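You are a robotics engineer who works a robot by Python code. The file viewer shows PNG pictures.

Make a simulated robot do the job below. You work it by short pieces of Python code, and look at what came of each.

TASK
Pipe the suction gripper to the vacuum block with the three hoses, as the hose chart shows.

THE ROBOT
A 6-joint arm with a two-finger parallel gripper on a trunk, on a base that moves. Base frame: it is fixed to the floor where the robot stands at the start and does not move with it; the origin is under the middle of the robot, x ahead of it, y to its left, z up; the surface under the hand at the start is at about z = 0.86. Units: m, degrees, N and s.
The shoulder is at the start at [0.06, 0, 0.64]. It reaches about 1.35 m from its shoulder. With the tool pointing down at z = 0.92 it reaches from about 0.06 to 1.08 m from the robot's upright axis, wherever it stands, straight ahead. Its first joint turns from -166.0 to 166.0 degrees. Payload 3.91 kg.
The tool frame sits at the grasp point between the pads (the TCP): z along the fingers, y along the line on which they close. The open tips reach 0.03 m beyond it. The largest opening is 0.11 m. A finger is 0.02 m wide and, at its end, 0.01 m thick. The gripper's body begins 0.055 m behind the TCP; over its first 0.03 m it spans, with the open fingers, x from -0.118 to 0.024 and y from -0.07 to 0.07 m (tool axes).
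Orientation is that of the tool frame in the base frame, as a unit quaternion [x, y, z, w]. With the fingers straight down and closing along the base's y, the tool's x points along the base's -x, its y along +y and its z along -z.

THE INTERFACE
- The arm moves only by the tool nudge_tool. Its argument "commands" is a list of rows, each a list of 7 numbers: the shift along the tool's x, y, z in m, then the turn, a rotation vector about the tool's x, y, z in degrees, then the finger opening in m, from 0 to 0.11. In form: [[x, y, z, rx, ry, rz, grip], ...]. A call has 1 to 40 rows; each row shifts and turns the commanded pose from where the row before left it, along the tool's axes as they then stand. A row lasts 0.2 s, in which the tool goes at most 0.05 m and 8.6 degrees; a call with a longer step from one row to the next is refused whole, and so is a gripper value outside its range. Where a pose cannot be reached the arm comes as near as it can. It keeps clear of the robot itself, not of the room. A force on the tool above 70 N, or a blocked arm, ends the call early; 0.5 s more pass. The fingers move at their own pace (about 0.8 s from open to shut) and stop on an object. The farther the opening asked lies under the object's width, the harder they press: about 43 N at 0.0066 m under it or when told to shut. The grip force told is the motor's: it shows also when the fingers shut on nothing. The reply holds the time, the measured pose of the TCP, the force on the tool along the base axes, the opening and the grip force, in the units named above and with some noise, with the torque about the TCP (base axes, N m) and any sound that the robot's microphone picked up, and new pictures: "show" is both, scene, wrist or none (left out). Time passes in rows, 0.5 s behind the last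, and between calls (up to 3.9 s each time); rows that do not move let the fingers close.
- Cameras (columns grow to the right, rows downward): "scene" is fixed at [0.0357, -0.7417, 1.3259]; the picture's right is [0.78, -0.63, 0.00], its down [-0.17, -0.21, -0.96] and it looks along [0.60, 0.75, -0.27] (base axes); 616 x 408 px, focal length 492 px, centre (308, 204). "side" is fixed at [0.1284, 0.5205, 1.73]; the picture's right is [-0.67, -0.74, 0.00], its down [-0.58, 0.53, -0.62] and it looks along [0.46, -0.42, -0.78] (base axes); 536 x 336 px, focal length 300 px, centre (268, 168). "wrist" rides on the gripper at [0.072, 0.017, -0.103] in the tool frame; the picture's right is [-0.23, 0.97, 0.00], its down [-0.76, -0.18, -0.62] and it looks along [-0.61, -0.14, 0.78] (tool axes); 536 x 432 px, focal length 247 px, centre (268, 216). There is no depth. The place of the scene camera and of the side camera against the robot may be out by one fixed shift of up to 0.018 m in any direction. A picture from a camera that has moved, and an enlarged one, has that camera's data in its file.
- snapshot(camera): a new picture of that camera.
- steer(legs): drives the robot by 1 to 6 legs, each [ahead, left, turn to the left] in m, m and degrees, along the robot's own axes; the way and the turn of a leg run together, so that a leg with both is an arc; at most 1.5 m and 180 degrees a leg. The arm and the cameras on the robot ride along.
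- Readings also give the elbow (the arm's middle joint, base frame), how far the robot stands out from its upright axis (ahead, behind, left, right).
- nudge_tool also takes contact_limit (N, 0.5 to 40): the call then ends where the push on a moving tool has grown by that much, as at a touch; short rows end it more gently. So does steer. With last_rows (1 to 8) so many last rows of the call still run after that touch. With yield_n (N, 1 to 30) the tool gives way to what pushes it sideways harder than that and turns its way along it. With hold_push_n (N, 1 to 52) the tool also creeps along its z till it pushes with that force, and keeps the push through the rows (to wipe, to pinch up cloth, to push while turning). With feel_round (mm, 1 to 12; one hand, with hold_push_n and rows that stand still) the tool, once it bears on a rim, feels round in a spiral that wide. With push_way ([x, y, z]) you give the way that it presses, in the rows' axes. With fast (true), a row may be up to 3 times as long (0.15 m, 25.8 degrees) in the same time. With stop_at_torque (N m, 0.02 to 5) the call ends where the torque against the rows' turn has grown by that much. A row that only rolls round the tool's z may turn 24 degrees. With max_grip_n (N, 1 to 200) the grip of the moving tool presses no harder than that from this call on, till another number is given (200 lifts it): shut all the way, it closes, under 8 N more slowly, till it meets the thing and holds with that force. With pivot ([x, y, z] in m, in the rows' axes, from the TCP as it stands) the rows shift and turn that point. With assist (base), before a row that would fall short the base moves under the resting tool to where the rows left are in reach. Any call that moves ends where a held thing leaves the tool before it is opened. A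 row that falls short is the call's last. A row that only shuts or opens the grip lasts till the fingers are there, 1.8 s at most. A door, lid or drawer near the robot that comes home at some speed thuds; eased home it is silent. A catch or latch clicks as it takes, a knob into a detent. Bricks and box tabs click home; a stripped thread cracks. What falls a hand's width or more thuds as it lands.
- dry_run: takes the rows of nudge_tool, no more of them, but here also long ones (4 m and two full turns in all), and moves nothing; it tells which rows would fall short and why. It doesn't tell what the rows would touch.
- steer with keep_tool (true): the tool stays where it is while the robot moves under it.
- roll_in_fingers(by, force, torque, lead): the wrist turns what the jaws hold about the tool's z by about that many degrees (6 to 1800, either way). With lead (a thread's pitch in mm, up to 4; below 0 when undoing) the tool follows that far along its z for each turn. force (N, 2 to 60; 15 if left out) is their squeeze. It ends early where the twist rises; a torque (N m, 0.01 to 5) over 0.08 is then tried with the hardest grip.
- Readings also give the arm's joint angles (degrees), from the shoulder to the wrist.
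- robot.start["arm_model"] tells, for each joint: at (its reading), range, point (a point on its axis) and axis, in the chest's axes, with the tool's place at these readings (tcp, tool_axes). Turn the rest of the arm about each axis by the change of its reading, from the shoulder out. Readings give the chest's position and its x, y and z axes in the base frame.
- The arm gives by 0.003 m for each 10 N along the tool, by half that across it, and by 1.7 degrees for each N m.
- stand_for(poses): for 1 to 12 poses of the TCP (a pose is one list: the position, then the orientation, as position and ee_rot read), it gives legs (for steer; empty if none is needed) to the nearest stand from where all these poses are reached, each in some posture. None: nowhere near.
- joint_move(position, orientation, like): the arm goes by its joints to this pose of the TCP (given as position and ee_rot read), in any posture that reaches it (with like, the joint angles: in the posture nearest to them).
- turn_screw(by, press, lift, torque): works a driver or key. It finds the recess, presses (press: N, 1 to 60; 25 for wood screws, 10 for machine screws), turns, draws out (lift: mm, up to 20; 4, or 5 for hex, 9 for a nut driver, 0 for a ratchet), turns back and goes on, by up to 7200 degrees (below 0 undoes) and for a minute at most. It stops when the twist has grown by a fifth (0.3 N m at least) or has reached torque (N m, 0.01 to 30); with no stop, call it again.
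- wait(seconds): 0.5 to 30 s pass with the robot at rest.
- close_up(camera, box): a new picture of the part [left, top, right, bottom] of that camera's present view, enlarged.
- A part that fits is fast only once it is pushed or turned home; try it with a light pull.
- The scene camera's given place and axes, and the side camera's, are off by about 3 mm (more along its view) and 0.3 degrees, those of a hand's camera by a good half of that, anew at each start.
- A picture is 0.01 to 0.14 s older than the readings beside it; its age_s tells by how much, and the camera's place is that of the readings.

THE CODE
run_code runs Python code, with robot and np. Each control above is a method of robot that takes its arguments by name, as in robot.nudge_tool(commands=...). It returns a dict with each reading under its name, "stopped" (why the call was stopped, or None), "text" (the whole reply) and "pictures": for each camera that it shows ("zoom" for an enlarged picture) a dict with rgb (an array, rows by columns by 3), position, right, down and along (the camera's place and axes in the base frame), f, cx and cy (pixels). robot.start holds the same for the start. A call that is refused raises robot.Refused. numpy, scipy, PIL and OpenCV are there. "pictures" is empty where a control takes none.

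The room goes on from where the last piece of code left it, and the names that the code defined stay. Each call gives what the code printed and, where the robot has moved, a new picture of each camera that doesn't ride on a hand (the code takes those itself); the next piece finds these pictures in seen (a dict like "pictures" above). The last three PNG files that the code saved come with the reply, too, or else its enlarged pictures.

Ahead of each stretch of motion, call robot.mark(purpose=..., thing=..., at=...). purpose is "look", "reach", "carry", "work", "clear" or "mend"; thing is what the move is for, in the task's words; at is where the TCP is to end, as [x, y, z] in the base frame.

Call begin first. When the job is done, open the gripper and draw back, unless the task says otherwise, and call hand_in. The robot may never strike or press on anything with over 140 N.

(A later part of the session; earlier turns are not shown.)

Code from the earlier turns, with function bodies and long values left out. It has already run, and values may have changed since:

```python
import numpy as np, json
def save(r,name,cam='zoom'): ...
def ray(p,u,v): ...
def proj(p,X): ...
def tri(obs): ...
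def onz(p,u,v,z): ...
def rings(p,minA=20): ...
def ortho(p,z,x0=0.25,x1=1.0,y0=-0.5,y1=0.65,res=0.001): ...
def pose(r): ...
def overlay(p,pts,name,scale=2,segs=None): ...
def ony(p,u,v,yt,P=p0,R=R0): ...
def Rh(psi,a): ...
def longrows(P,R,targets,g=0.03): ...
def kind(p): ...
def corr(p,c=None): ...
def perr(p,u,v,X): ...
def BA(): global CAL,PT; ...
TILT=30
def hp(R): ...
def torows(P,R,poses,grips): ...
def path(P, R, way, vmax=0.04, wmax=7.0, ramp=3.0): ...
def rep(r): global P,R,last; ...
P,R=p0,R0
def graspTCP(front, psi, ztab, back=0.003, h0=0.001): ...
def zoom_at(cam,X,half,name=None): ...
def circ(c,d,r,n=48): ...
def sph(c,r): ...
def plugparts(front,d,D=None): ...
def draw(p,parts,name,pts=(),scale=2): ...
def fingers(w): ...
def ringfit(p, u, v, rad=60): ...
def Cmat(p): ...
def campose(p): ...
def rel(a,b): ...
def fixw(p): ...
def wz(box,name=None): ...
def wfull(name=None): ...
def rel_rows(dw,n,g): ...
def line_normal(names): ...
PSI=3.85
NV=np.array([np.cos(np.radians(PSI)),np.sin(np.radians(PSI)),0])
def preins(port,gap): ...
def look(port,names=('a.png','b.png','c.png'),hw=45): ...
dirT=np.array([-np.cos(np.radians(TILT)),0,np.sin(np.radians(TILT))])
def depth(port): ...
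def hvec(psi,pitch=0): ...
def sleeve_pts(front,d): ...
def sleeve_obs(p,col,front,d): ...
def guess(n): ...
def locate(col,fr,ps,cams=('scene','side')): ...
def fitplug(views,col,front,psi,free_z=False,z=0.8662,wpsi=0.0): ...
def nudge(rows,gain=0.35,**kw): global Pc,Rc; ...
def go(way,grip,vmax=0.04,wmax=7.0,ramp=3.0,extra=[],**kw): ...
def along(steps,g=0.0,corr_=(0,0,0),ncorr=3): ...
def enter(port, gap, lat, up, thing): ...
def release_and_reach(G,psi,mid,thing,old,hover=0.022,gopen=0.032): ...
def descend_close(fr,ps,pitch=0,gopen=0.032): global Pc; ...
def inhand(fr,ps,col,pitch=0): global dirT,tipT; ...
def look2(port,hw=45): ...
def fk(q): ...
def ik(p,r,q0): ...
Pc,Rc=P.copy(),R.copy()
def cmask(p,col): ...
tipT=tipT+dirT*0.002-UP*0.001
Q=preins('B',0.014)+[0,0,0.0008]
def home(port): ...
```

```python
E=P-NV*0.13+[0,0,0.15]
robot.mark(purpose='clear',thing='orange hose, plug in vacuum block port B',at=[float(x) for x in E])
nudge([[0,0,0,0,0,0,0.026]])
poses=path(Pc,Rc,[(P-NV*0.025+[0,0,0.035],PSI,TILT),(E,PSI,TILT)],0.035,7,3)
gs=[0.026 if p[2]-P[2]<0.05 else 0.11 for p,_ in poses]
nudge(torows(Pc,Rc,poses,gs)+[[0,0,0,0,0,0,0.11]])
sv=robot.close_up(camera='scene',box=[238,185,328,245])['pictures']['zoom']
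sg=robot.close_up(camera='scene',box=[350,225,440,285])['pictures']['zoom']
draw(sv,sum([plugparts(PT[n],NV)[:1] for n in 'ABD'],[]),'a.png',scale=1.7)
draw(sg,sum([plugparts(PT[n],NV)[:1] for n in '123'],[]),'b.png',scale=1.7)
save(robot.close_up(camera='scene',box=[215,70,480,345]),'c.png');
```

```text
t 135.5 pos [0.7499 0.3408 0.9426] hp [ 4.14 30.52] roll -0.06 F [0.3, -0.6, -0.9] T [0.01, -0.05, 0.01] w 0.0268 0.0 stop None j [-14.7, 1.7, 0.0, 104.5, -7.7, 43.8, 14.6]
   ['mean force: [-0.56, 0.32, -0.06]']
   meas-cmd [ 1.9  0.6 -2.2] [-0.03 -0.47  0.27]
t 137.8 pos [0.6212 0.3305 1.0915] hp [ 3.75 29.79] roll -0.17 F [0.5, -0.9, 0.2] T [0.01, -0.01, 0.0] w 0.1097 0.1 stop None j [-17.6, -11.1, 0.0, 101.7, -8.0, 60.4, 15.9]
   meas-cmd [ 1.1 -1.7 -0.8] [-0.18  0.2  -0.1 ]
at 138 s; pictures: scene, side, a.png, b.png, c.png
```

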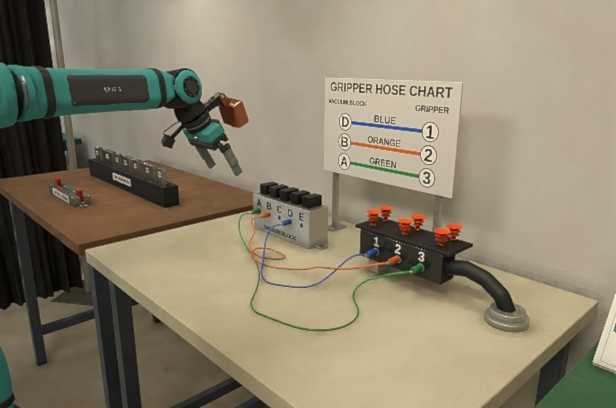

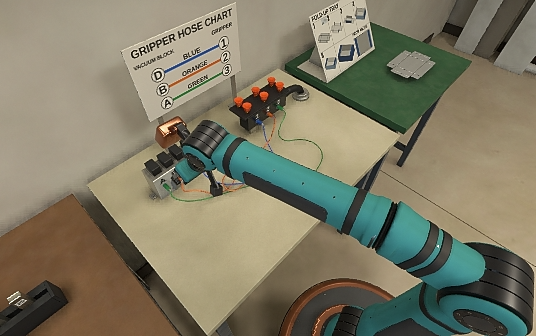

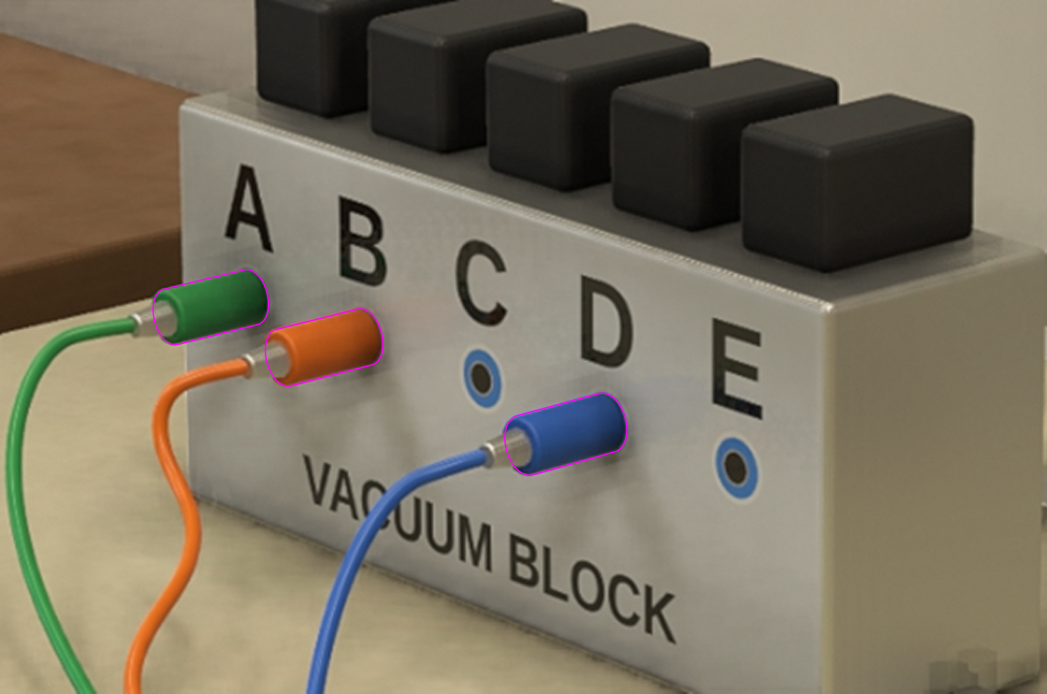

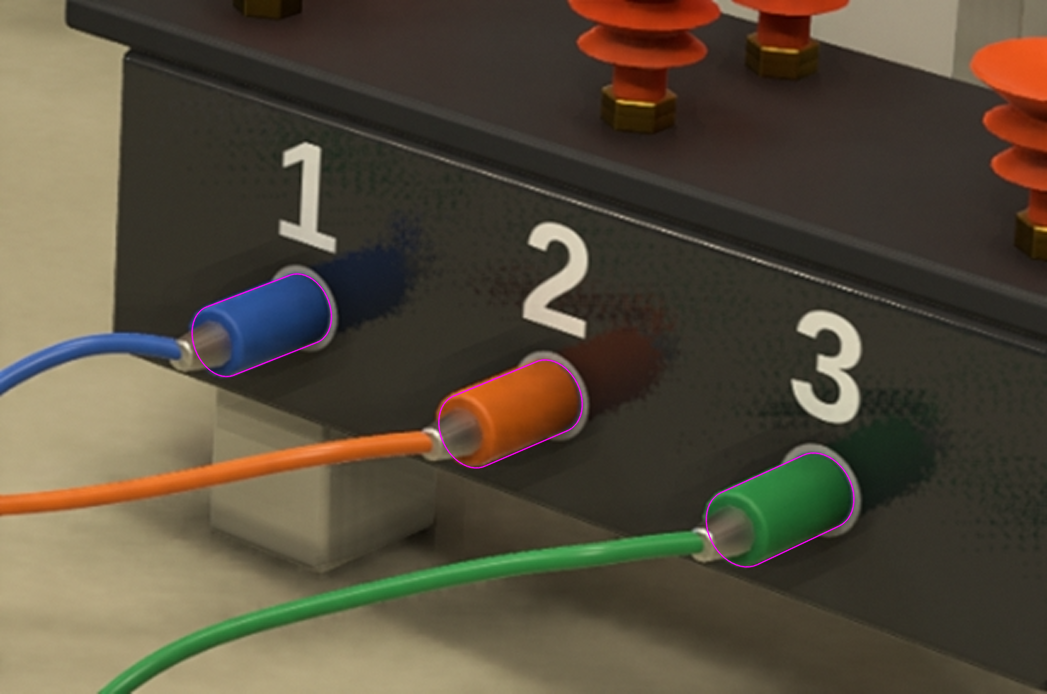

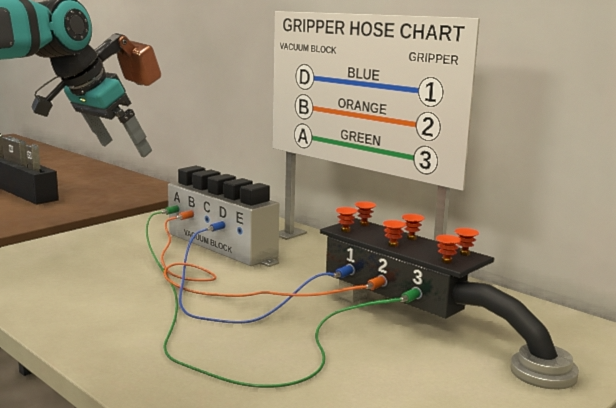

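Request:
hand_in()

```text
Handed in.
```

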